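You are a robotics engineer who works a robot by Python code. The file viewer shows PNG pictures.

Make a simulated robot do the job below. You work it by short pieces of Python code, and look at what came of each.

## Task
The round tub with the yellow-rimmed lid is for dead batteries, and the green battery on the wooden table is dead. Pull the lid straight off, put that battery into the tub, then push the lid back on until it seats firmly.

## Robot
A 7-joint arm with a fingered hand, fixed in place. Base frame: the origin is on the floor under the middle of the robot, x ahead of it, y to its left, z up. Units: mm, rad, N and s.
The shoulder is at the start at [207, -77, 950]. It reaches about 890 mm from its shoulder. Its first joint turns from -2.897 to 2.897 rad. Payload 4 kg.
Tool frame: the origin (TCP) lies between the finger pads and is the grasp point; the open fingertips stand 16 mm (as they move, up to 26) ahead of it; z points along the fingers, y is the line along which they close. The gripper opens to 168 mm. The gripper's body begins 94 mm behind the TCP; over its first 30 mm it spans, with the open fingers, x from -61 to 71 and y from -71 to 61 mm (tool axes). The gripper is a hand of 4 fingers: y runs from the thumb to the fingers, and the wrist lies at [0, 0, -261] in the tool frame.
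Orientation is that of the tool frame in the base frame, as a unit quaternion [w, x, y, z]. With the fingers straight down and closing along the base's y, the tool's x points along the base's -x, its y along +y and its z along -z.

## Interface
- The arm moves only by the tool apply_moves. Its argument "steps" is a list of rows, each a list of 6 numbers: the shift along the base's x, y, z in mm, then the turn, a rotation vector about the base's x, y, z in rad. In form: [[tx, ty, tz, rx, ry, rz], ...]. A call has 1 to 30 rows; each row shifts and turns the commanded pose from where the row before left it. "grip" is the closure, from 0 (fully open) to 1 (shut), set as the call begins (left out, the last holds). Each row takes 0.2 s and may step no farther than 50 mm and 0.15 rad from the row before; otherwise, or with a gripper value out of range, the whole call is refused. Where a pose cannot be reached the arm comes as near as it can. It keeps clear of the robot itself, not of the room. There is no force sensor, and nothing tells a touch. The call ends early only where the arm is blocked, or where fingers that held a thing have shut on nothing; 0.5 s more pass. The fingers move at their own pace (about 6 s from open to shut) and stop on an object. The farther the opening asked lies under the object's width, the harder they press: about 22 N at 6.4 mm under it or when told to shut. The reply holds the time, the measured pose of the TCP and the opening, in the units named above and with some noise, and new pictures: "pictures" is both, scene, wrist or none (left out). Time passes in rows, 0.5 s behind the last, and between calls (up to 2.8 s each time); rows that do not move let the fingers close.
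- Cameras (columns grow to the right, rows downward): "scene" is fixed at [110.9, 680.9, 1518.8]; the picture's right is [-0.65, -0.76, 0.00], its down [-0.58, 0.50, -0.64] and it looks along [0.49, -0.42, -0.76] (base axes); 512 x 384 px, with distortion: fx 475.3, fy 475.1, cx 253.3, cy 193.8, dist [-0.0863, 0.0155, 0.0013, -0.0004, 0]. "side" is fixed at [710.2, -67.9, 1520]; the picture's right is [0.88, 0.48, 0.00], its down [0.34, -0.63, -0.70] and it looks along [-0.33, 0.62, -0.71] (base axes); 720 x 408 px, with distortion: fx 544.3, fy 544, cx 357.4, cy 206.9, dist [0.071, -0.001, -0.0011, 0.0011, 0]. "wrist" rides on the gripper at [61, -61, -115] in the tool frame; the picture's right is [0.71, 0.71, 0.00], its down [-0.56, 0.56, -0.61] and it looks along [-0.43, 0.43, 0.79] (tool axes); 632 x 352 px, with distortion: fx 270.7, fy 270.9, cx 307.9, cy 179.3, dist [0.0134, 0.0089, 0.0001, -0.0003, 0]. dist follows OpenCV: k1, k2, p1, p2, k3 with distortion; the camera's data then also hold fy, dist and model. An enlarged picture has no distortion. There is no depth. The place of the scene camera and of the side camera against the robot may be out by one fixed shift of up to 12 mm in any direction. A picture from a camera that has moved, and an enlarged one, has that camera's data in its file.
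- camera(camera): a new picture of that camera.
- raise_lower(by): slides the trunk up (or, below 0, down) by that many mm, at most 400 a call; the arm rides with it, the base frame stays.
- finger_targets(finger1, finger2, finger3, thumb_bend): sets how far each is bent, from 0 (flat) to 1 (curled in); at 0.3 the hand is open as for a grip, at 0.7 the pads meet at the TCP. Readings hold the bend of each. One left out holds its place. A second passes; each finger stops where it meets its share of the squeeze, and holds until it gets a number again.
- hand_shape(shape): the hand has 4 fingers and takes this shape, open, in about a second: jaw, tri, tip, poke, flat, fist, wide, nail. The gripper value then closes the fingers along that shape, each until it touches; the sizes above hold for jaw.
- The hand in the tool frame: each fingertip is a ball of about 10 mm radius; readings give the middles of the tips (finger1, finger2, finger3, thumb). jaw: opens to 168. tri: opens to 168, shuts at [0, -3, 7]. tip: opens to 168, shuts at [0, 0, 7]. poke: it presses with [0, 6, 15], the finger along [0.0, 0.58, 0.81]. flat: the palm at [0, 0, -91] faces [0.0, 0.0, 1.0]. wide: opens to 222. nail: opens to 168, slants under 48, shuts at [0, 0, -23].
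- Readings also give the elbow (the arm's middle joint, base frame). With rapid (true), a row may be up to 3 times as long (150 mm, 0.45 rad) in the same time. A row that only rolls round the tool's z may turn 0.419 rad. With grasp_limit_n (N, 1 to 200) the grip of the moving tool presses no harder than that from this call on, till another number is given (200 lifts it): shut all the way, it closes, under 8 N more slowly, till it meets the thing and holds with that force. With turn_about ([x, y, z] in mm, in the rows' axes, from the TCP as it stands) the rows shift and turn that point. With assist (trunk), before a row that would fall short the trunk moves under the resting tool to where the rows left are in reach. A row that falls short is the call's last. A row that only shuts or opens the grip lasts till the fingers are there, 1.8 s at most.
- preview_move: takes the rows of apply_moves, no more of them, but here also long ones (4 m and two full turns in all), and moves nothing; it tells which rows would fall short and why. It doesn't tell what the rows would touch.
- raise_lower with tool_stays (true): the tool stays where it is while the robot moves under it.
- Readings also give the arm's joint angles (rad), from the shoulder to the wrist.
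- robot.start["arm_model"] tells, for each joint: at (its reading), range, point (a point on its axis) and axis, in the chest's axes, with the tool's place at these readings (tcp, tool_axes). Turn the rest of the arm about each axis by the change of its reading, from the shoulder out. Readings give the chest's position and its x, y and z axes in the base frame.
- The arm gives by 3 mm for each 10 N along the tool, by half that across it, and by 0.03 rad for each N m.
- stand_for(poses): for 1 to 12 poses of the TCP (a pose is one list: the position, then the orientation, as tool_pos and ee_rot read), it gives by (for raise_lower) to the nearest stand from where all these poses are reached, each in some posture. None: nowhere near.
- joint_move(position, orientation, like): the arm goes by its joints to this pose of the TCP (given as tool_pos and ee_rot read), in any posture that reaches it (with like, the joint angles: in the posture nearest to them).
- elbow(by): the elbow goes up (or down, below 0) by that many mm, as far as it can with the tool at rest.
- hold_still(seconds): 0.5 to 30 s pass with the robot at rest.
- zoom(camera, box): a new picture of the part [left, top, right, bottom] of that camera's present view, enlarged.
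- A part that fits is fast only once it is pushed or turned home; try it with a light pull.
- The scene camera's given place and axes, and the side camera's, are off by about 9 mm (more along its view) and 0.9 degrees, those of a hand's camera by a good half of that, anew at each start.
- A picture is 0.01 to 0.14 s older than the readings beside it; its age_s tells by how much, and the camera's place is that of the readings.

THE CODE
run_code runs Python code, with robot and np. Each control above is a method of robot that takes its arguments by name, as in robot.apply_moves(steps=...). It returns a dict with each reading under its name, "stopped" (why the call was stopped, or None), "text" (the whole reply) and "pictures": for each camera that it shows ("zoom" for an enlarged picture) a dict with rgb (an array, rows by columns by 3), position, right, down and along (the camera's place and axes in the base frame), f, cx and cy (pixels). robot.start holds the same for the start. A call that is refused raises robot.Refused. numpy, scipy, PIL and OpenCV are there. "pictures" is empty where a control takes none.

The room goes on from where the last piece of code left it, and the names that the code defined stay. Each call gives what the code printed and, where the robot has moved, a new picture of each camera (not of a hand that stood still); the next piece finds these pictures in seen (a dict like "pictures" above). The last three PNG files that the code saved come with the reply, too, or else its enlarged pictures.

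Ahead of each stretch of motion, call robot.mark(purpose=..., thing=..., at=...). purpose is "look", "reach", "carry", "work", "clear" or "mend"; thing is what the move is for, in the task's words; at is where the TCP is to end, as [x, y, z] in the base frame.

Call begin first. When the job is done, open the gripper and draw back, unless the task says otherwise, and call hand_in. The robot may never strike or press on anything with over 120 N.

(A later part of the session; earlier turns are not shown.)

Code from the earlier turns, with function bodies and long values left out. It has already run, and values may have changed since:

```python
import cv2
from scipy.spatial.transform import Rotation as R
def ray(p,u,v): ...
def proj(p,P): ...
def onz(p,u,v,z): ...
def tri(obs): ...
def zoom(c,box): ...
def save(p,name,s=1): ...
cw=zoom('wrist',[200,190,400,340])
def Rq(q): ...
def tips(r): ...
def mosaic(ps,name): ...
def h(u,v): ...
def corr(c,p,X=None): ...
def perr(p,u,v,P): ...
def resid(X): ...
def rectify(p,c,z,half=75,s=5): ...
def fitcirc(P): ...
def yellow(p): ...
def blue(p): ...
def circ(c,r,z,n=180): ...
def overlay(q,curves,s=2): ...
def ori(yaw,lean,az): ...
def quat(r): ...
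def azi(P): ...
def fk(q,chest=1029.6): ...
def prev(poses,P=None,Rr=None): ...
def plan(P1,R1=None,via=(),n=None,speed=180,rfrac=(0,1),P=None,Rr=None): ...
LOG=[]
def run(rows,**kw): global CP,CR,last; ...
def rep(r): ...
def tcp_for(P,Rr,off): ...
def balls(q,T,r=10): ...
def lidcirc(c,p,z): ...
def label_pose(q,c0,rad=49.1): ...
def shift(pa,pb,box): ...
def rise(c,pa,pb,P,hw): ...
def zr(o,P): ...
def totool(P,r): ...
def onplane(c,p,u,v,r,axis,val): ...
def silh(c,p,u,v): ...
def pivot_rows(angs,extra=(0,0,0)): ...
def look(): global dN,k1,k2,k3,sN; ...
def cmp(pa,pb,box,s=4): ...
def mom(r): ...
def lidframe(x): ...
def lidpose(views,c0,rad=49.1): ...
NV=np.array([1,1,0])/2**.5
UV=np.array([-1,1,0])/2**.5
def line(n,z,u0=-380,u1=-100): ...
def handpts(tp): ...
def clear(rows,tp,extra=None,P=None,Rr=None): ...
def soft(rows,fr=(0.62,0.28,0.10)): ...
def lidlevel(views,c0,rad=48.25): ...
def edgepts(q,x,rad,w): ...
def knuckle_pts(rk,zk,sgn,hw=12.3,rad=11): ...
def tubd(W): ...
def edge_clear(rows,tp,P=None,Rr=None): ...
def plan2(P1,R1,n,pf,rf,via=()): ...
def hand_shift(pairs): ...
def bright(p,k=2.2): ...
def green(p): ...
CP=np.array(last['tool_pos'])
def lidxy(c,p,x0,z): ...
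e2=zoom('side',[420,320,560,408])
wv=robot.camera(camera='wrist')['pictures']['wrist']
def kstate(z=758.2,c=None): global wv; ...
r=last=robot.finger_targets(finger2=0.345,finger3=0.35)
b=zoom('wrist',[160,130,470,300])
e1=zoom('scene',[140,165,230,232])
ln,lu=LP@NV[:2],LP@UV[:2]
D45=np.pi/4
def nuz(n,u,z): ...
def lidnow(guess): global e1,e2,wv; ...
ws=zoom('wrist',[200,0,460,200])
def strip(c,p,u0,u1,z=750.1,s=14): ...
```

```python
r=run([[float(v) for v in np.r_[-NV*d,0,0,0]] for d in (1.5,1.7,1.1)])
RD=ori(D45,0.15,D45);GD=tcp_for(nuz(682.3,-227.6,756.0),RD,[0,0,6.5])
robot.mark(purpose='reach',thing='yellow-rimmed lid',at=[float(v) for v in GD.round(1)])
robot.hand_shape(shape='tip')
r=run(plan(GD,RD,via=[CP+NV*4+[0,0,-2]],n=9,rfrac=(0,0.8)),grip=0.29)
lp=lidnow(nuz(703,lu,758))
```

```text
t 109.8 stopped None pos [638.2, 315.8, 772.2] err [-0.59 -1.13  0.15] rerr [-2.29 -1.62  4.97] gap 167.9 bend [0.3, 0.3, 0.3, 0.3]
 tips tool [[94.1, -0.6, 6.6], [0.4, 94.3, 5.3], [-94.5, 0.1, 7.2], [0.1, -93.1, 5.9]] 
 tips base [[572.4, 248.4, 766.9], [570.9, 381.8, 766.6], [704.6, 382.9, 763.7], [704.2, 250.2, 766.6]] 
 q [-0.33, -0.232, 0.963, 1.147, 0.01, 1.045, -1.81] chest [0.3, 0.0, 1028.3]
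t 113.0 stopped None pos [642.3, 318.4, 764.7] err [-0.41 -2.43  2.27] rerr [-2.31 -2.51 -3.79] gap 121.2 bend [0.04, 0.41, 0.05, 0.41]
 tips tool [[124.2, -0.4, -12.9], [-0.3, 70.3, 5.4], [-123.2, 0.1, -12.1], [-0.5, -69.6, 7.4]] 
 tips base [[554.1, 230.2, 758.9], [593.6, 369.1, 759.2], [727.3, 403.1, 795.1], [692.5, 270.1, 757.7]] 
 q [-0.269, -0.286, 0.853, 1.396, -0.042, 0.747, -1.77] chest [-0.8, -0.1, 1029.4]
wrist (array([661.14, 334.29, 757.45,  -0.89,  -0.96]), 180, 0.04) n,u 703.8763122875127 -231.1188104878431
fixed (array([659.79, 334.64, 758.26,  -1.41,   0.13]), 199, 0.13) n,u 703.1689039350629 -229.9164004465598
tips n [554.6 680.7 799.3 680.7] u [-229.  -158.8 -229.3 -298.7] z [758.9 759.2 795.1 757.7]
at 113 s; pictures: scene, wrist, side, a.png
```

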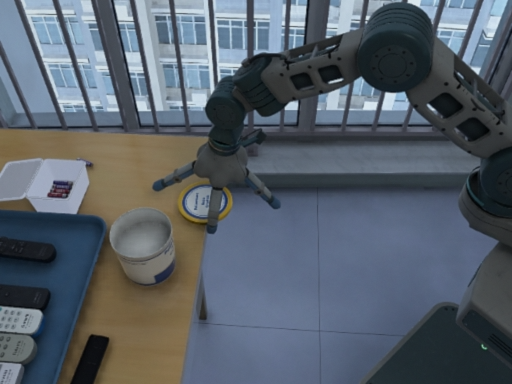

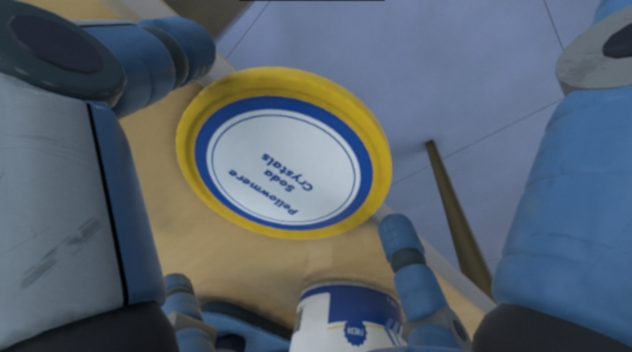

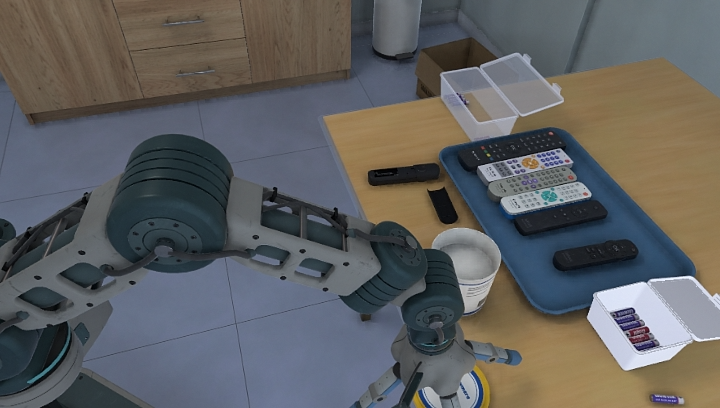

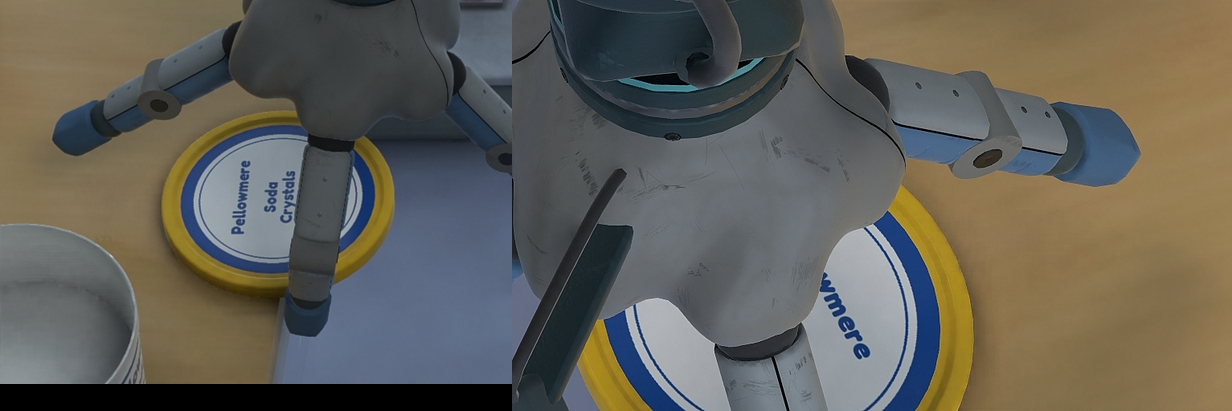

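```python
r=run([[float(v) for v in np.r_[NV*1.0+UV*-1.0+[0,0,-1.4],0,0,0]]]+[[0]*6]*4,grip=0.46,grasp_limit_n=12)
lp=lidnow(nuz(703,-230,758))
if r['finger_gap']>98 and not r['stopped']:
    robot.mark(purpose='carry',thing='yellow-rimmed lid',at=[590.0,490.0,866.0])
    r=run([[0,0,5,0,0,0],[1.5,1.5,6,0,0,0],[7,7,5,0,0,0],[9,9,3,0,0,0]])
    lp=lidnow(nuz(728,-230,777))
```

```text
t 114.4 stopped None pos [644.3, 318.8, 767.4] err [ 0.18 -2.03  6.37] rerr [ 1.15 -1.24  0.94] gap 101.3 bend [0.15, 0.45, 0.16, 0.46]
 tips tool [[111.9, -0.3, -1.4], [0.1, 61.1, 6.4], [-110.8, -0.2, -2.0], [0.2, -60.1, 5.9]] 
 tips base [[566.2, 240.1, 751.9], [601.7, 362.6, 761.1], [721.6, 396.0, 786.1], [687.3, 276.8, 761.5]] 
 q [-0.267, -0.283, 0.857, 1.388, -0.049, 0.749, -1.772] chest [-0.8, -0.1, 1029.3]
wrist (array([662.09, 337.05, 755.93,  -1.73,   4.42]), 180, 0.04) n,u 706.4954221124651 -229.8383291805688
fixed (array([660.49, 336.61, 758.47,  -4.09,   2.32]), 198, 0.12) n,u 705.0580230124007 -229.02112146101078
tips n [570.2 681.8 790.2 681.8] u [-230.6 -169.1 -230.3 -290.3] z [751.9 761.1 786.1 761.5]
t 115.5 stopped stopped in row 4: the held thing left the tool; the commanded pose is now the measured one pos [658.7, 336.4, 779.6] err [-2.92 -1.93 -0.43] rerr [-1.14  4.29  1.11] gap 87.4 bend [0.07, 0.5, 0.08, 0.49]
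 tips tool [[120.8, 0.1, -10.1], [-0.1, 52.5, 6.1], [-120.7, 0.2, -9.7], [0.6, -53.9, 6.3]] 
 tips base [[573.2, 250.8, 772.0], [622.2, 374.2, 773.7], [741.9, 420.0, 806.8], [697.1, 298.6, 773.2]] 
 q [-0.298, -0.251, 0.906, 1.237, -0.056, 0.857, -1.763] chest [-0.2, 1.0, 1029.8]
wrist (array([690.99, 360.93, 755.86,   1.18,  -0.1 ]), 161, 0.04) n,u 743.8202114722204 -233.38349349817855
fixed (array([690.09, 360.87, 758.27,  -2.43,  -0.96]), 211, 0.13) n,u 743.1449746631225 -232.7924363027645
tips n [582.7 704.6 821.6 704. ] u [-227.9 -175.4 -227.6 -281.8] z [772.  773.7 806.8 773.2]
at 115 s; pictures: scene, wrist, side, a.png
```

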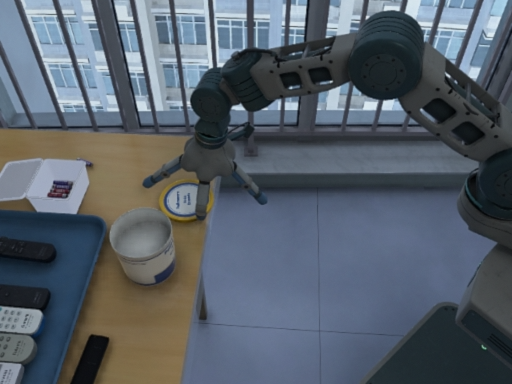

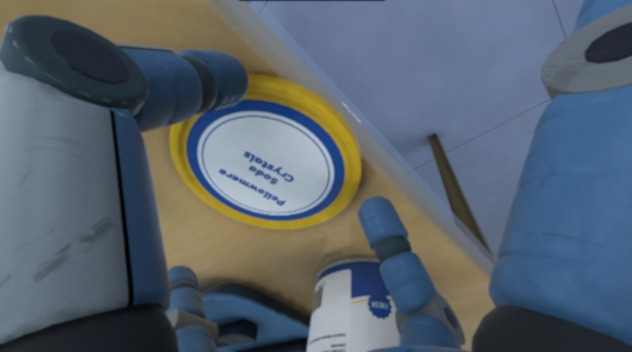

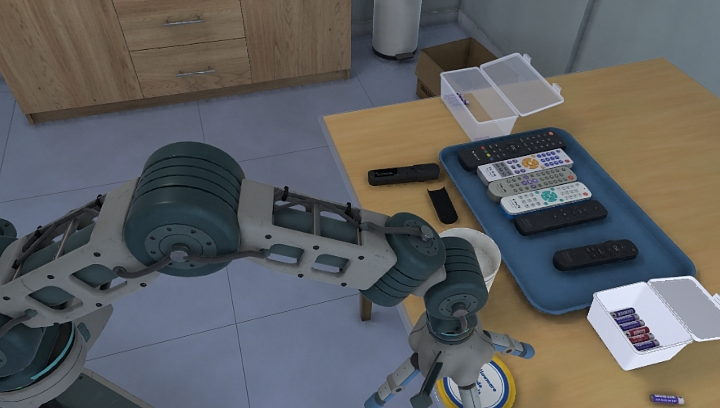

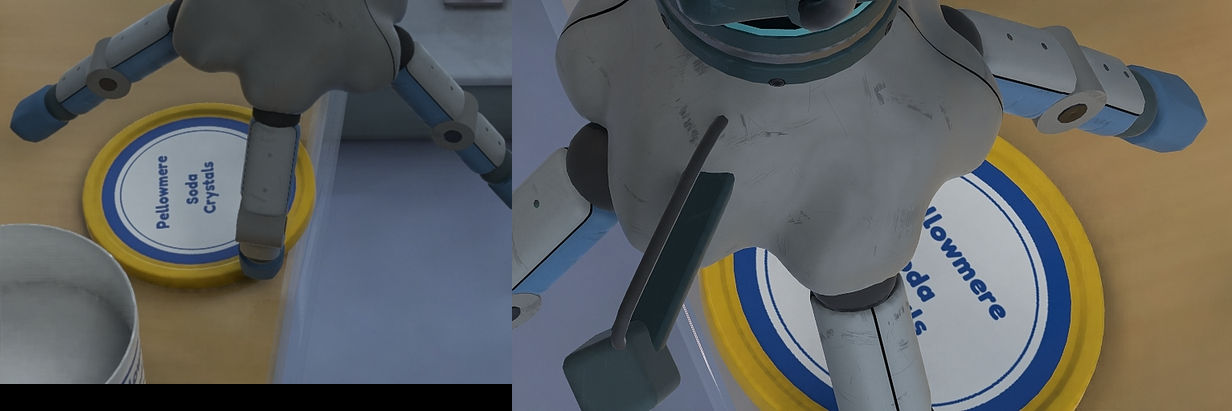

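```python
CP=np.array(last['tool_pos']);CR=Rq(last['ee_rot'])
for r in LOG:
    p,Rr,_=fk(r['joint angles'],r['chest position'][2]);T=tips(r)
    print(r['time_s'],r['shape'],'z',r['tool_pos'][2],'fk',p.round(1),'read-fk',(np.array(r['tool_pos'])-p).round(1),'gap',r['finger_gap'],'span',np.linalg.norm(T[1]-T[3]).round(1),'tipz',T[[1,3],2].mean().round(1))
```

```text
5.0 tip z 908.8 fk [604.4 502.8 909.1] read-fk [ 0.3 -0.3 -0.3] gap 137.4 span 155.7 tipz 902.6
6.4 tip z 863.1 fk [607.9 507.6 864.7] read-fk [ 0.4 -0.3 -1.6] gap 137.4 span 155.7 tipz 856.9
7.7 tip z 862.9 fk [607.6 507.2 864.1] read-fk [ 0.8 -0.1 -1.2] gap 110.4 span 130.4 tipz 856.4
10.2 tip z 883.3 fk [607.7 505.5 884.1] read-fk [-0.   0.6 -0.8] gap 110.5 span 130.4 tipz 876.8
11.7 tip z 864.9 fk [607.4 507.5 866.5] read-fk [ 0.5 -0.3 -1.6] gap 110.5 span 130.4 tipz 858.4
13.7 tip z 867.5 fk [607.7 507.  868.2] read-fk [-0.3  0.3 -0.7] gap 120.0 span 141.1 tipz 860.9
14.8 tip z 867.3 fk [607.5 506.8 867. ] read-fk [0.1 0.4 0.3] gap 111.2 span 130.5 tipz 860.7
16.1 tip z 877.1 fk [607.3 506.7 877.2] read-fk [ 1.1 -1.  -0.1] gap 100.3 span 117.1 tipz 870.1
18.7 tip z 837.7 fk [607.3 508.3 838.4] read-fk [ 0.2 -0.5 -0.7] gap 131.1 span 148.6 tipz 831.1
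20.0 tip z 836.5 fk [607.4 507.9 837.6] read-fk [ 0.2  1.1 -1.1] gap 99.2 span 119.9 tipz 830.7
21.7 tip z 827.5 fk [606.9 509.4 829.4] read-fk [ 1.8 -0.2 -1.9] gap 107.2 span 126.2 tipz 821.4
22.8 tip z 827.3 fk [608.4 508.2 829.2] read-fk [ 0.5  0.7 -1.9] gap 97.8 span 116.9 tipz 821.2
24.6 fingers z 827.9 fk [609.4 508.2 828.4] read-fk [-2.2  0.1 -0.5] gap 106.9 span 116.9 tipz 821.8
27.5 fingers z 827.6 fk [607.1 508.3 827.8] read-fk [-0.3 -0.8 -0.2] gap 106.9 span 116.5 tipz 821.9
28.7 fingers z 827.9 fk [607.8 509.  827.9] read-fk [-0.6 -1.3  0. ] gap 106.9 span 117.6 tipz 822.0
32.9 fingers z 828.3 fk [606.2 508.2 826.8] read-fk [-0.6 -0.7  1.5] gap 106.9 span 116.6 tipz 822.9
33.6 fingers z 827.1 fk [606.2 506.9 827.7] read-fk [-0.   1.2 -0.6] gap 106.9 span 116.6 tipz 821.8
35.1 fingers z 826.9 fk [605.5 508.7 827.1] read-fk [ 0.9 -0.5 -0.2] gap 107.0 span 116.6 tipz 821.6
37.1 tip z 826.7 fk [605.9 508.2 826. ] read-fk [0.3 0.4 0.7] gap 133.5 span 154.5 tipz 820.0
39.2 tip z 867.6 fk [602.3 506.1 866.8] read-fk [-0.1  0.6  0.8] gap 133.5 span 154.5 tipz 860.8
40.5 tip z 867.4 fk [602.3 506.  866.2] read-fk [0.  0.2 1.2] gap 110.5 span 130.6 tipz 861.3
42.0 tip z 888.9 fk [601.5 506.  888.1] read-fk [-0.2  0.1  0.8] gap 110.2 span 130.6 tipz 882.8
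45.7 tip z 768.3 fk [704.4 364.7 766.1] read-fk [-0.6  0.1  2.2] gap 109.8 span 130.6 tipz 762.1
48.0 tip z 792.0 fk [703.1 365.4 789.7] read-fk [0.2 0.7 2.3] gap 126.4 span 143.8 tipz 785.8
52.3 tip z 790.9 fk [493.5 565.1 788.5] read-fk [ 2.  -1.   2.4] gap 53.4 span 73.0 tipz 784.0
53.4 tip z 769.1 fk [492.6 564.6 767.6] read-fk [-0.5  1.3  1.5] gap 53.4 span 73.0 tipz 762.2
54.7 tip z 769.5 fk [492.6 564.6 767.6] read-fk [-0.5  1.3  1.9] gap 42.1 span 56.5 tipz 764.1
55.8 tip z 786.4 fk [492.9 564.  785.8] read-fk [-0.2 -0.2  0.6] gap 29.9 span 48.6 tipz 779.8
57.3 tip z 890.8 fk [485.7 564.8 890.1] read-fk [ 0.3 -0.2  0.7] gap 29.5 span 48.6 tipz 884.0
63.7 nail z 882.8 fk [488.  563.1 880.9] read-fk [-0.3 -0.4  1.9] gap 25.1 span 44.1 tipz 905.4
68.3 nail z 756.0 fk [501.7 568.9 754.5] read-fk [-0.   1.1  1.5] gap 44.7 span 62.6 tipz 777.8
69.4 nail z 740.6 fk [501.6 566.5 740.5] read-fk [-2.4  0.7  0.1] gap 44.7 span 62.6 tipz 762.4
71.7 nail z 741.0 fk [500.9 566.4 740.5] read-fk [-1.6  0.8  0.5] gap 3.3 span 21.4 tipz 764.3
73.8 nail z 738.5 fk [503.3 568.4 737.6] read-fk [ 0.4 -1.4  0.9] gap 17.0 span 35.8 tipz 761.6
75.6 nail z 738.3 fk [504.  567.3 737. ] read-fk [-0.3 -0.7  1.3] gap 3.9 span 23.3 tipz 761.1
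76.4 nail z 750.6 fk [503.8 564.4 749.2] read-fk [-2.1  0.9  1.4] gap 3.9 span 23.3 tipz 773.3
80.2 nail z 835.8 fk [614.  511.5 834. ] read-fk [0.2 0.6 1.8] gap 3.9 span 23.3 tipz 858.4
82.6 nail z 859.1 fk [613.3 510.9 858.3] read-fk [0.1 1.  0.8] gap 23.4 span 42.8 tipz 881.8
83.7 nail z 886.2 fk [626.8 490.6 885.7] read-fk [0.4 1.2 0.5] gap 23.4 span 42.8 tipz 908.9
87.6 tip z 782.7 fk [704.9 364.5 780.7] read-fk [-0.1  1.4  2. ] gap 127.0 span 143.7 tipz 776.3
88.5 tip z 769.1 fk [702.8 364.8 768.2] read-fk [-0.1  1.3  0.9] gap 127.0 span 143.7 tipz 762.7
90.3 tip z 769.4 fk [702.8 364.8 768.2] read-fk [0.1 1.1 1.2] gap 110.8 span 130.0 tipz 762.1
91.2 tip z 780.5 fk [702.4 364.4 780.1] read-fk [-0.3  1.   0.4] gap 91.4 span 109.7 tipz 774.1
93.4 tip z 782.4 fk [651.8 321.1 781.2] read-fk [0.6 0.2 1.2] gap 92.3 span 112.1 tipz 775.5
96.6 fingers z 759.3 fk [651.3 323.9 758.8] read-fk [-0.7  1.6  0.5] gap 117.4 span 194.1 tipz 755.2
98.5 fingers z 761.9 fk [650.7 322.1 760.4] read-fk [0.2 0.6 1.5] gap 117.4 span 193.0 tipz 757.0
100.1 fingers z 761.9 fk [650.7 322.1 760.4] read-fk [0.3 0.6 1.5] gap 117.4 span 189.9 tipz 756.5
103.2 fingers z 773.6 fk [651.4 325.  772.4] read-fk [-0.1 -1.2  1.2] gap 117.4 span 194.1 tipz 769.9
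106.7 jaw z 774.2 fk [665.8 341.7 771.9] read-fk [-0.2  1.5  2.3] gap 167.9 span 187.4 tipz 768.6
108.8 jaw z 773.3 fk [642.6 320.6 771.8] read-fk [-0.6 -1.2  1.5] gap 167.9 span 187.4 tipz 767.7
109.8 jaw z 772.2 fk [638.3 316.7 771.7] read-fk [-0.1 -0.9  0.5] gap 167.9 span 187.4 tipz 766.6
113.0 tip z 764.7 fk [642.9 319.5 765.4] read-fk [-0.6 -1.1 -0.7] gap 121.2 span 139.9 tipz 758.4
114.4 tip z 767.4 fk [644.8 319.4 765.5] read-fk [-0.5 -0.6  1.9] gap 101.3 span 121.2 tipz 761.3
115.5 tip z 779.6 fk [659.7 334.6 780.6] read-fk [-1.   1.8 -1. ] gap 87.4 span 106.4 tipz 773.4
at 115 s; pictures: none, as the robot has not moved
```

```python
ln,lu=743.1,-232.8
Rp=ori(D45,0.25,D45)
A=tcp_for(nuz(ln+43,lu,763.6),Rp,[0,0,6.5]);B=A-NV*(43-36.5+ln-711)
rowsA=plan(A,Rp,via=[CP+[0,0,10],A+NV*2+[0,0,26],A+[0,0,18]],n=7)
rowsB=[[float(v) for v in np.r_[(B-A)*f,0,0,0]] for f in (0.10,0.16,0.19,0.18,0.15,0.10,0.07,0.035,0.015)]
tp_=[[124,0,-13],[0,55,6.5],[-124,0,-13],[0,-55,6.5]]
P=CP.copy();Rr=CR
for r_ in rowsA:
    P=P+r_[:3];Rr=R.from_rotvec(r_[3:])*Rr;W=P+Rr.apply(tp_);print(W[:,2].round(),(W@NV).round(),np.linalg.norm((W-nuz(ln,lu,0))[:,:2],axis=1).round())
tx=robot.preview_move(steps=rowsA+rowsB)['text'];print(tx,clear(rowsA+rowsB,tp_))
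assert 'every row' in tx
robot.mark(purpose='mend',thing='yellow-rimmed lid',at=[float(v) for v in B.round(1)])
r=run(rowsA+rowsB,grip=0.46)
lp=lidnow(nuz(711,lu,758))
```

```text
[778. 778. 817. 778.] [586. 712. 831. 712.] [157.  67.  88.  59.]
[779. 781. 821. 781.] [600. 725. 844. 725.] [143.  61. 101.  54.]
[779. 783. 825. 783.] [616. 742. 860. 742.] [127.  58. 117.  52.]
[777. 783. 828. 783.] [634. 759. 876. 759.] [109.  59. 133.  56.]
[772. 781. 828. 781.] [650. 775. 892. 775.] [ 93.  64. 149.  63.]
[762. 773. 821. 773.] [660. 785. 901. 785.] [ 83.  69. 158.  69.]
[752. 764. 813. 764.] [661. 786. 901. 786.] [ 82.  70. 158.  70.]
every row is in reach
fingertips at the last pose, as now bent (base frame): [[608.0, 277.0, 750.0], [657.0, 399.0, 765.0], [774.0, 443.0, 810.0], [732.0, 324.0, 765.0]] [50, 42, 33, 26, 21, 20, 21, 21, 22, 24, 26, 29, 31, 33, 34, 35]
t 118.8 stopped None pos [694.0, 362.6, 770.2] err [ 1.96 -0.21  0.3 ] rerr [0.15 0.28 2.98] gap 91.0 bend [0.04, 0.48, 0.05, 0.48]
 tips tool [[123.6, -0.3, -13.4], [0.2, 55.2, 7.3], [-123.2, 0.0, -12.4], [-0.1, -55.1, 6.1]] 
 tips base [[607.4, 275.1, 752.6], [656.0, 402.7, 763.1], [776.0, 445.1, 812.7], [734.2, 324.9, 764.3]] 
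 q [-0.309, -0.23, 1.009, 1.1, -0.087, 0.789, -1.751] chest [-0.4, 0.7, 1029.8]
wrist (array([669.29, 336.48, 757.51,   0.69,   0.3 ]), 147, 0.04) n,u 711.185100020841 -235.33065124772125
fixed (array([667.79, 335.49, 758.32,  -1.99,  -2.69]), 138, 0.1) n,u 709.4292857572855 -234.96976221068425
tips n [624.1 748.6 863.4 748.9] u [-235.  -179.1 -234.  -289.4] z [752.6 763.1 812.7 764.3]
at 119 s; pictures: scene, wrist, side, a.png
```

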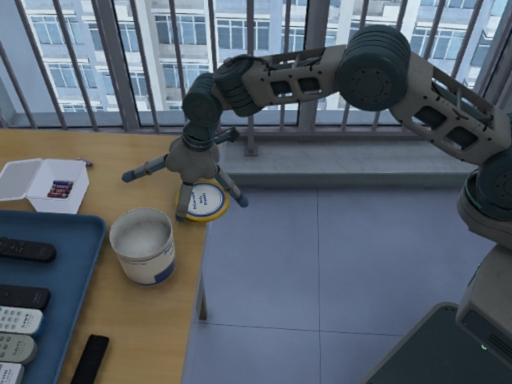

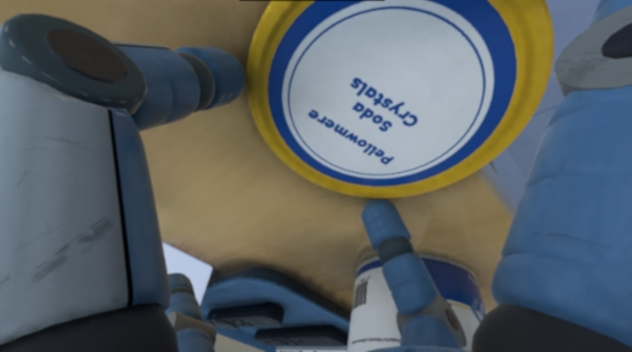

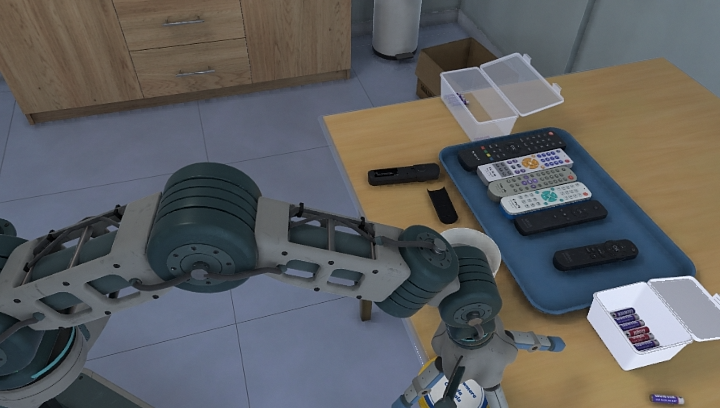

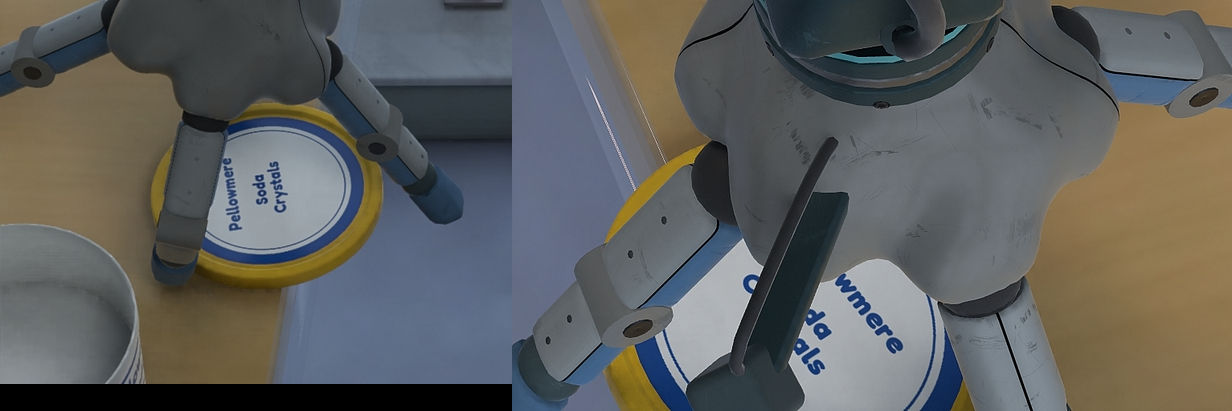

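```python
import inspect
L=lidnow([667.8,335.5,758.3])
sc=robot.camera(camera='scene')['pictures']['scene'];sd=robot.camera(camera='side')['pictures']['side']
from PIL import Image
Image.fromarray(wv['rgb']).resize((1264,704)).save('w.png')
z=zoom('scene',[60,60,330,290]);Image.fromarray(z['rgb']).save('s.png')
```

```text
wrist (array([669.29, 336.48, 757.5 ,   0.8 ,   0.23]), 147, 0.04) n,u 711.1847343979713 -235.33204074661415
fixed (array([667.79, 335.5 , 758.32,  -1.97,  -2.6 ]), 139, 0.1) n,u 709.429343283961 -234.96745262872128
tips n [624.1 748.6 863.4 748.9] u [-235.  -179.1 -234.  -289.4] z [752.6 763.1 812.7 764.3]
at 119 s; pictures: a.png, w.png, s.png
```

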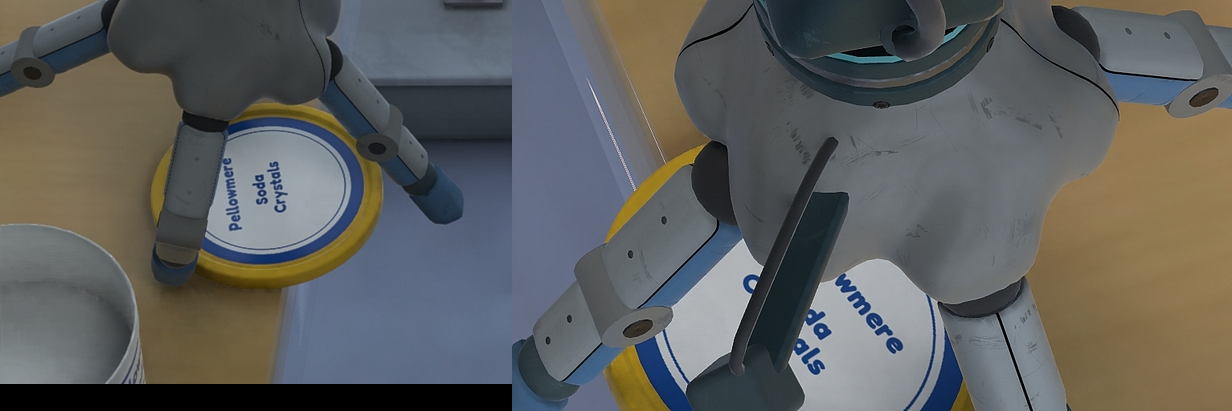

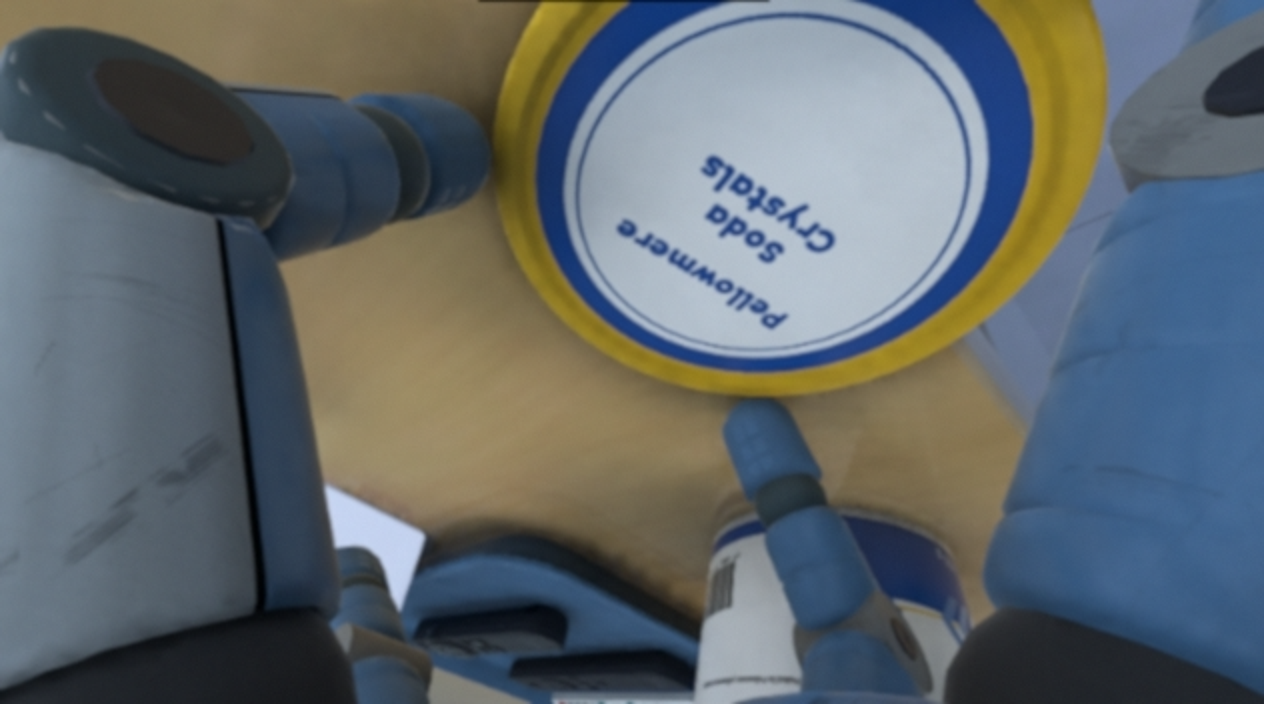

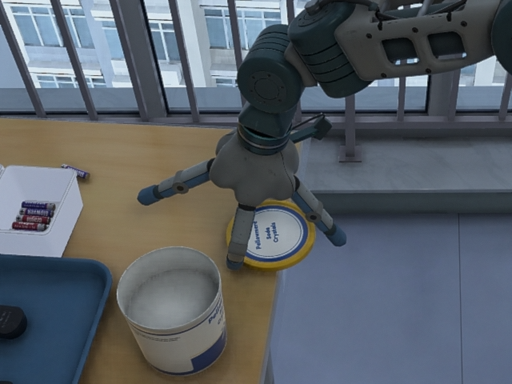

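```python
R1=ori(D45,0.53,D45);OFF=np.array([0,0,6.5])
P1=tcp_for(nuz(716.5,-234.5,763.6),R1,OFF)
print('current pinch cmd',(CP+CR.apply(OFF))@NV,(CP+CR.apply(OFF))@UV,(CP+CR.apply(OFF))[2])
rows=plan2(P1,R1,10,(0.3,1),(0,0.9))
P=CP.copy();Rr=CR
for i,r in enumerate(rows):
    P=P+np.array(r[:3]);Rr=R.from_rotvec(r[3:])*Rr;pp=P+Rr.apply(OFF)
    hs=min(70.5,55.2+14*(0.2*(i+1)))
    print(i,round(pp@NV,1),round(pp@UV,1),round(pp[2],1),'dist',round(np.hypot(pp@NV-709.4,hs),1))
print(robot.preview_move(steps=rows)['text'])
print(edge_clear(rows,[[123.6,0,-13.4],[0,70.5,7],[-123,0,-12],[0,-70.5,7]]),clear(rows,[[123.6,0,-13.4],[0,70.5,7],[-123,0,-12],[0,-70.5,7]]))
print(edge_clear([[0]*6],[[44,0,7],[0,70.5,7],[-123,0,-12],[0,-70.5,7]],P1,R1))
for l in LOG[-6:]: print(l['time_s'],l['tool_pos'])
```

```text
current pinch cmd 747.4999999999998 -232.79999999999993 763.6
0 747.6 -232.8 763.6 dist 69.5
1 747.8 -232.8 763.7 dist 71.9
2 748.0 -232.8 763.8 dist 74.4
3 745.2 -233.0 763.8 dist 75.4
4 740.7 -233.2 763.8 dist 76.0
5 735.3 -233.5 763.7 dist 75.1
6 729.6 -233.8 763.7 dist 73.3
7 724.1 -234.1 763.7 dist 72.0
8 719.6 -234.3 763.7 dist 71.2
9 716.5 -234.5 763.6 dist 70.9
every row is in reach
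fingertips at the last pose, as now bent (base frame): [[590.0, 257.0, 718.0], [634.0, 378.0, 764.0], [742.0, 408.0, 843.0], [712.0, 300.0, 765.0]]
[40, 39, 37, 39, 42, 46, 50, 55, 59, 62] [33, 33, 34, 36, 39, 44, 47, 50, 53, 56]
[30]
108.8 [642.0, 319.4, 773.3]
109.8 [638.2, 315.8, 772.2]
113.0 [642.3, 318.4, 764.7]
114.4 [644.3, 318.8, 767.4]
115.5 [658.7, 336.4, 779.6]
118.8 [694.0, 362.6, 770.2]
at 119 s; pictures: scene, wrist, side
```

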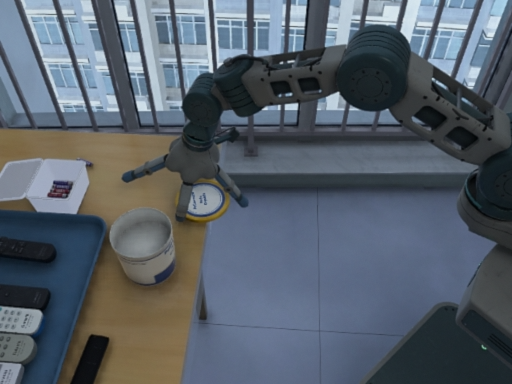

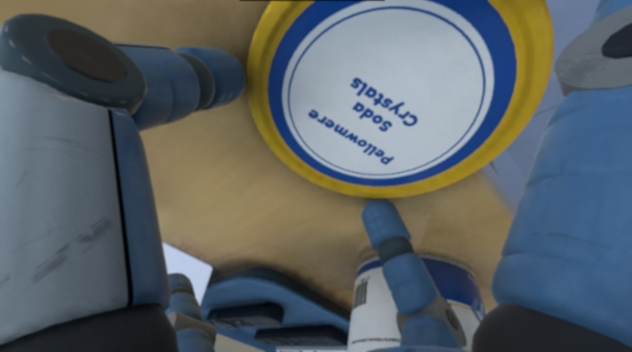

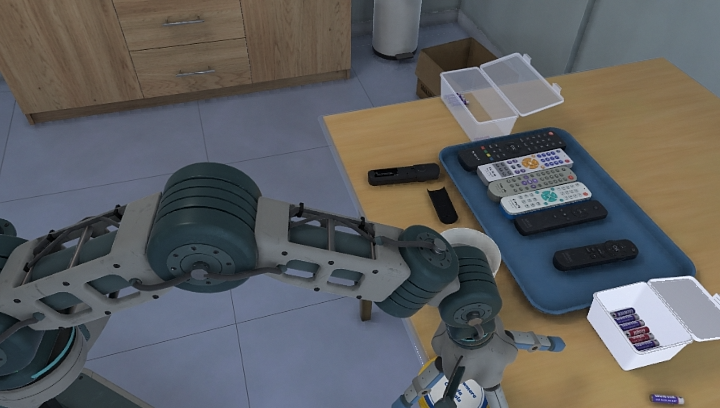

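```python
robot.mark(purpose='mend',thing='lid',at=P1.tolist())
rows=plan2(P1,R1,10,(0.3,1),(0,0.9),via=[(CP+P1)/2+[0,0,5]])
run(rows,grip=0.28,grasp_limit_n=12)
L=lidnow([667.8,335.5,758.3])
```

```text
t 121.3 stopped None pos [670.5, 337.5, 770.1] err [ 0.36 -1.    0.89] rerr [-0.59 -0.66  1.55] gap 119.7 bend [0.04, 0.41, 0.05, 0.42]
 tips tool [[123.6, -0.3, -13.4], [0.4, 69.8, 6.9], [-123.2, 0.0, -12.4], [0.2, -70.1, 5.7]] 
 tips base [[590.7, 256.9, 719.2], [623.3, 389.0, 763.9], [741.1, 408.4, 843.1], [722.1, 289.9, 765.1]] 
 q [-0.154, -0.377, 0.768, 1.693, -0.131, 0.164, -1.773] chest [-0.4, 0.7, 1029.8]
wrist (array([669.49, 335.84, 756.37,   4.05,   0.52]), 142, 0.04) n,u 710.8720272016873 -235.92340553132897
fixed (array([667.77, 335.43, 758.28,   0.05,   2.48]), 185, 0.12) n,u 709.36885347364 -234.9997538722219
tips n [599.3 715.8 812.8 715.6] u [-236.  -165.7 -235.2 -305.6] z [719.2 763.9 843.1 765.1]
at 121 s; pictures: scene, wrist, side, a.png
```

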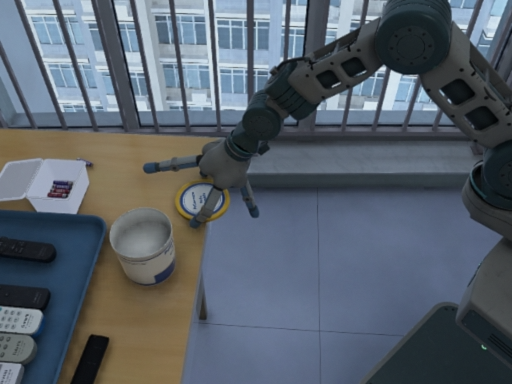

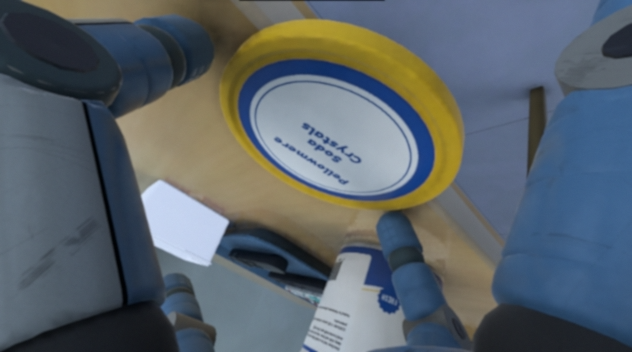

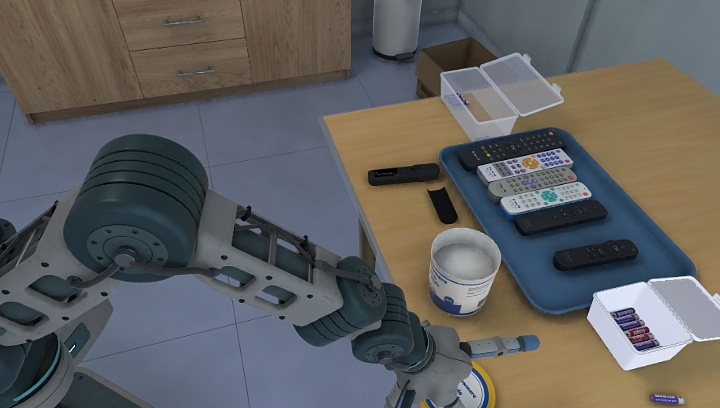

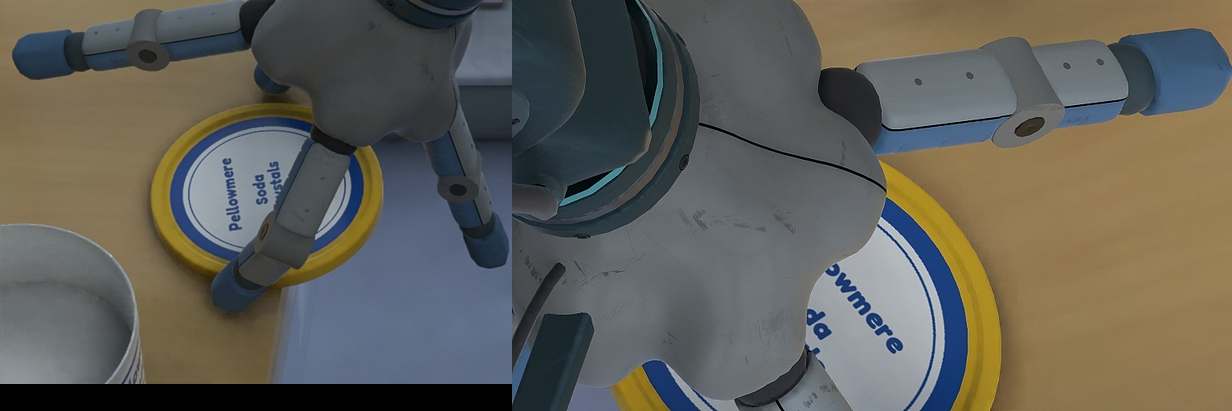

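```python
robot.mark(purpose='mend',thing='lid',at=CP.tolist())
for i in range(9):
    last=robot.finger_targets(finger1=0.44);LOG.append(last)
    print(last['time_s'],last['bend'],last['fingertips'])
    ft=np.array(last['fingertips'])
    if last['bend'][0]>=0.425 or abs(ft[1,1]-69.8)>3 or abs(ft[3,1]+70.1)>3: break
L=lidnow([667.8,335.5,758.3])
```

```text
122.6 [0.2, 0.41, 0.05, 0.42] [[105.9, -0.4, 2.4], [0.4, 69.8, 6.9], [-123.2, 0.0, -12.4], [0.2, -70.1, 5.7]]
123.5 [0.16, 0.41, 0.05, 0.42] [[109.9, 0.0, -1.3], [0.4, 69.8, 6.9], [-123.2, 0.0, -12.4], [0.2, -70.1, 5.7]]
124.4 [0.16, 0.41, 0.05, 0.42] [[111.0, -0.1, -1.8], [0.4, 69.8, 6.9], [-123.2, 0.0, -12.4], [0.2, -70.1, 5.7]]
125.3 [0.15, 0.41, 0.05, 0.42] [[111.0, -0.1, -1.8], [0.4, 69.8, 6.9], [-123.2, 0.0, -12.4], [0.2, -70.1, 5.7]]
126.6 [0.21, 0.41, 0.05, 0.42] [[103.7, 0.1, 2.5], [0.4, 69.8, 6.9], [-123.2, 0.0, -12.4], [0.2, -70.1, 5.7]]
127.5 [0.27, 0.41, 0.05, 0.42] [[97.1, 0.1, 5.6], [0.4, 69.8, 6.9], [-123.2, 0.0, -12.4], [0.2, -70.1, 5.7]]
128.8 [0.33, 0.41, 0.05, 0.42] [[87.6, -0.2, 7.5], [0.4, 69.8, 6.9], [-123.2, 0.0, -12.4], [0.2, -70.1, 5.7]]
130.1 [0.38, 0.41, 0.05, 0.42] [[76.4, 0.4, 8.3], [0.4, 69.8, 6.9], [-123.2, 0.0, -12.4], [0.2, -70.1, 5.7]]
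131.4 [0.42, 0.41, 0.05, 0.42] [[67.7, -0.4, 6.7], [0.4, 69.8, 6.9], [-123.2, 0.0, -12.4], [0.2, -70.1, 5.7]]
wrist (array([670.93, 337.71, 756.42,   3.94,   0.33]), 144, 0.03) n,u 713.2156021324887 -235.6261459717327
fixed (array([668.69, 336.53, 758.4 ,  -0.35,  -1.65]), 189, 0.14) n,u 710.7986549600714 -234.87686533726182
tips n [657.8 715.8 812.7 715.6] u [-236.  -165.7 -235.2 -305.6] z [729.9 763.7 843.2 765.1]
at 132 s; pictures: scene, wrist, side, a.png
```

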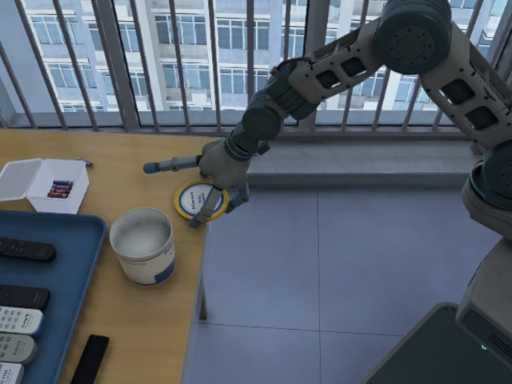

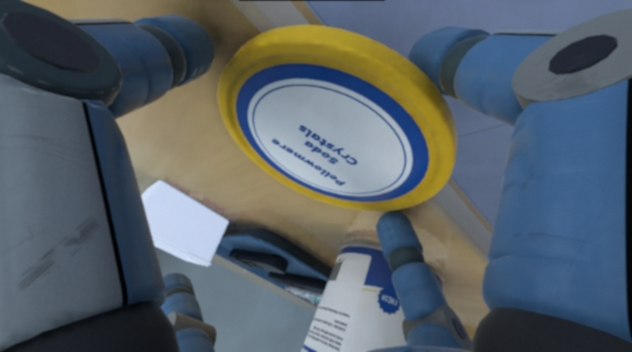

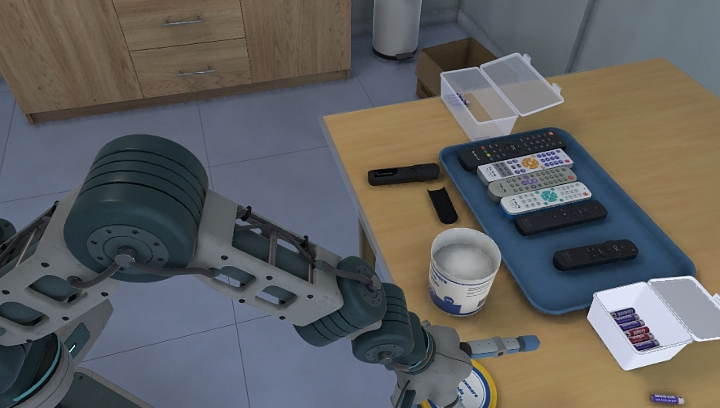

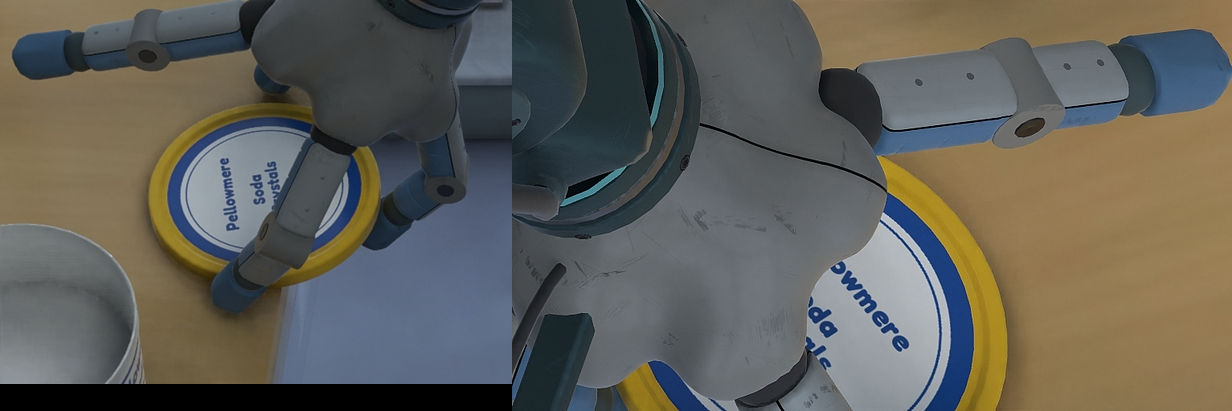

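```python
P1=tcp_for(nuz(717.8,-234.8,762.0),CR,OFF)
robot.mark(purpose='mend',thing='lid',at=P1.tolist())
run(plan(P1,n=1))
last=robot.finger_targets(finger2=0.47,thumb_bend=0.47);LOG.append(last);print(last['time_s'],last['bend'],last['fingertips'])
L=lidnow([668.7,336.5,758.3])
r=robot.camera(camera='wrist');print(r['text'])
```

```text
t 132.3 stopped None pos [672.3, 338.1, 768.6] err [ 1.03 -1.11  0.99] rerr [1.2  0.08 2.04] gap 79.9 bend [0.44, 0.41, 0.05, 0.42]
 tips tool [[64.5, 0.1, 6.8], [0.4, 69.8, 6.9], [-123.2, 0.0, -12.4], [0.2, -70.1, 5.7]] 
 tips base [[635.4, 301.2, 730.1], [625.1, 389.6, 762.5], [742.9, 408.9, 841.7], [723.9, 290.6, 763.5]] 
 q [-0.154, -0.375, 0.775, 1.682, -0.133, 0.168, -1.775] chest [-0.4, 0.7, 1029.8]
133.3 [0.44, 0.41, 0.05, 0.47] [[64.5, 0.1, 6.8], [-0.1, 70.3, 6.2], [-123.2, 0.0, -12.4], [-0.7, -57.5, 5.9]]
wrist (array([668.19, 340.37, 756.59,   2.33,  -1.1 ]), 132, 0.03) n,u 713.1635377387969 -231.80425006391596
fixed (array([667.35, 340.71, 758.29,  -0.02,   2.42]), 189, 0.12) n,u 712.8027234401632 -230.97025102447222
tips n [662.4 717.6 814.4 718.2] u [-236.7 -166.4 -236.5 -294.2] z [730.2 763.5 842.  764.1]
taken
at 133 s; pictures: scene, wrist, side, a.png
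```

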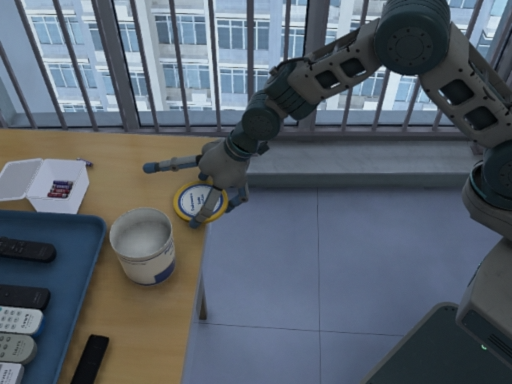

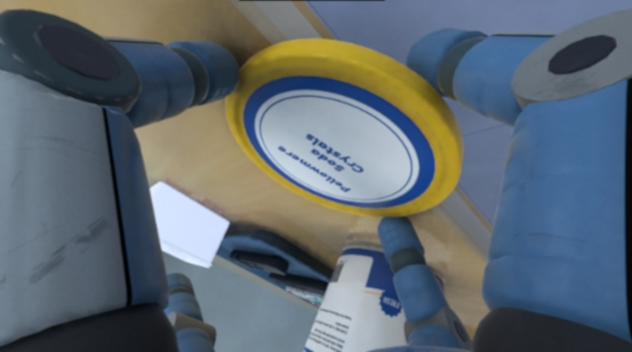

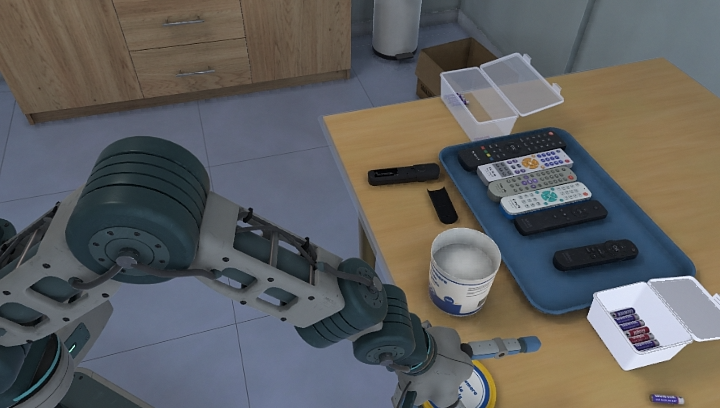

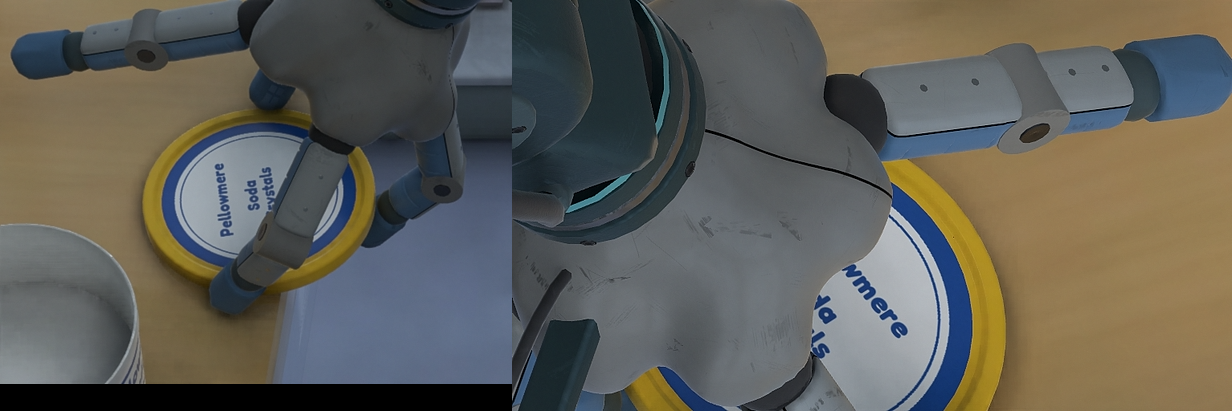

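```python
a=zoom('wrist',[170,25,280,125]);b=zoom('wrist',[360,185,450,275]);c=zoom('wrist',[385,15,495,125])
mosaic([a,b,c],'a.png')
d=zoom('scene',[170,175,255,240]);bright(d,'b.png') if False else Image.fromarray(d['rgb']).resize((1024,782)).save('b.png')
```

```text
at 133 s; pictures: a.png, b.png
```

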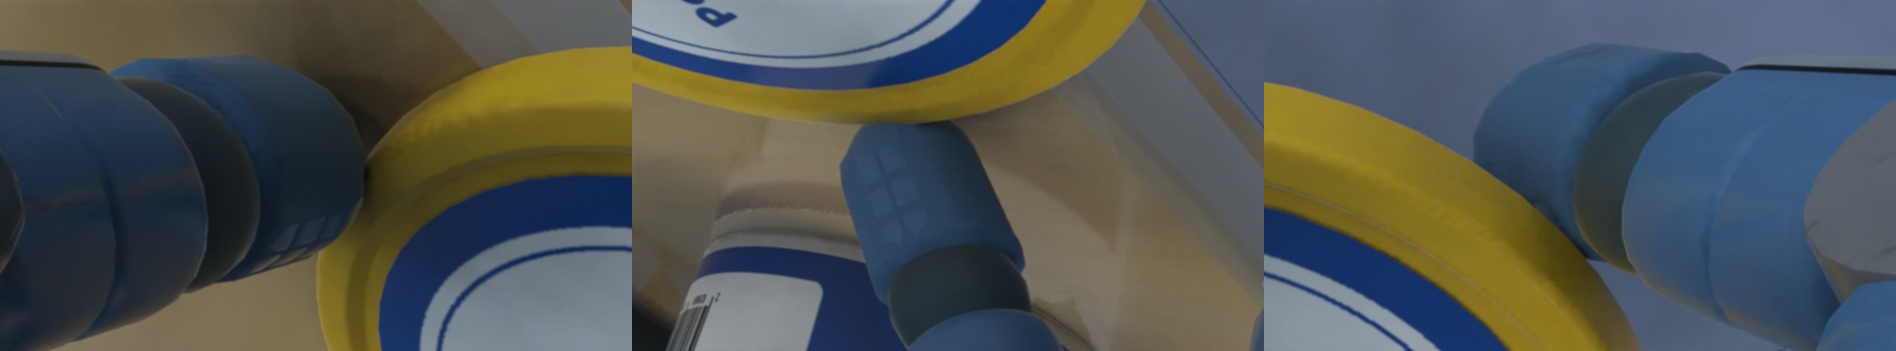

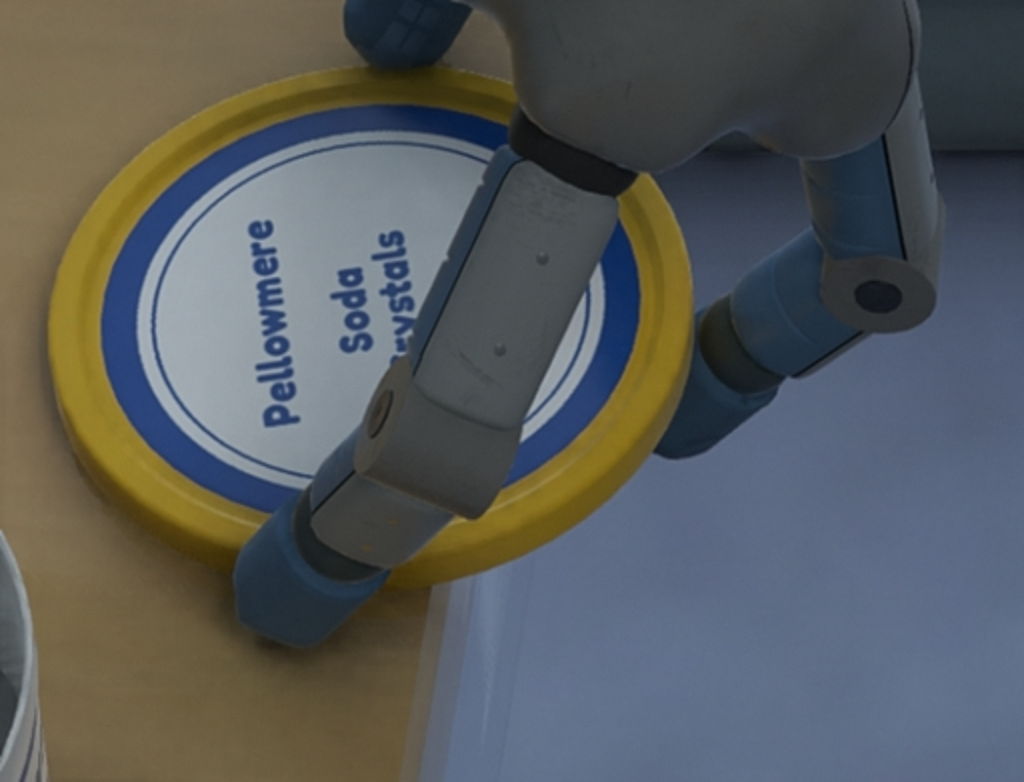

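```python
R1=ori(D45,0.41,D45);P1=tcp_for(nuz(718.8,-234.8,760.8),R1,OFF)
robot.mark(purpose='mend',thing='lid',at=P1.tolist())
run(plan(P1,R1,n=4))
L=lidnow([668,341,760,0.03,0.03])
```

```text
t 134.6 stopped None pos [672.4, 340.0, 767.1] err [-0.06 -0.41  0.34] rerr [-2.48 -1.11  4.29] gap 76.0 bend [0.43, 0.42, 0.05, 0.45]
 tips tool [[66.4, 0.3, 6.4], [-0.5, 68.3, 5.9], [-123.2, 0.0, -12.4], [0.0, -61.7, 7.4]] 
 tips base [[631.1, 298.7, 734.8], [625.9, 390.1, 761.7], [748.4, 416.9, 827.5], [718.3, 298.6, 760.5]] 
 q [-0.197, -0.339, 0.813, 1.543, -0.106, 0.384, -1.765] chest [-0.5, 0.6, 1029.8]
wrist (array([669.62, 340.85, 755.75,   2.78,   0.83]), 180, 0.04) n,u 714.5111857230572 -232.47547597006917
fixed (array([668.72, 340.32, 758.4 ,   0.11,   2.35]), 189, 0.12) n,u 713.5017458066313 -232.21532585370213
tips n [657.5 718.4 824.  719.1] u [-235.1 -166.7 -234.4 -296.7] z [734.8 761.7 827.5 760.5]
at 135 s; pictures: scene, wrist, side, a.png
```

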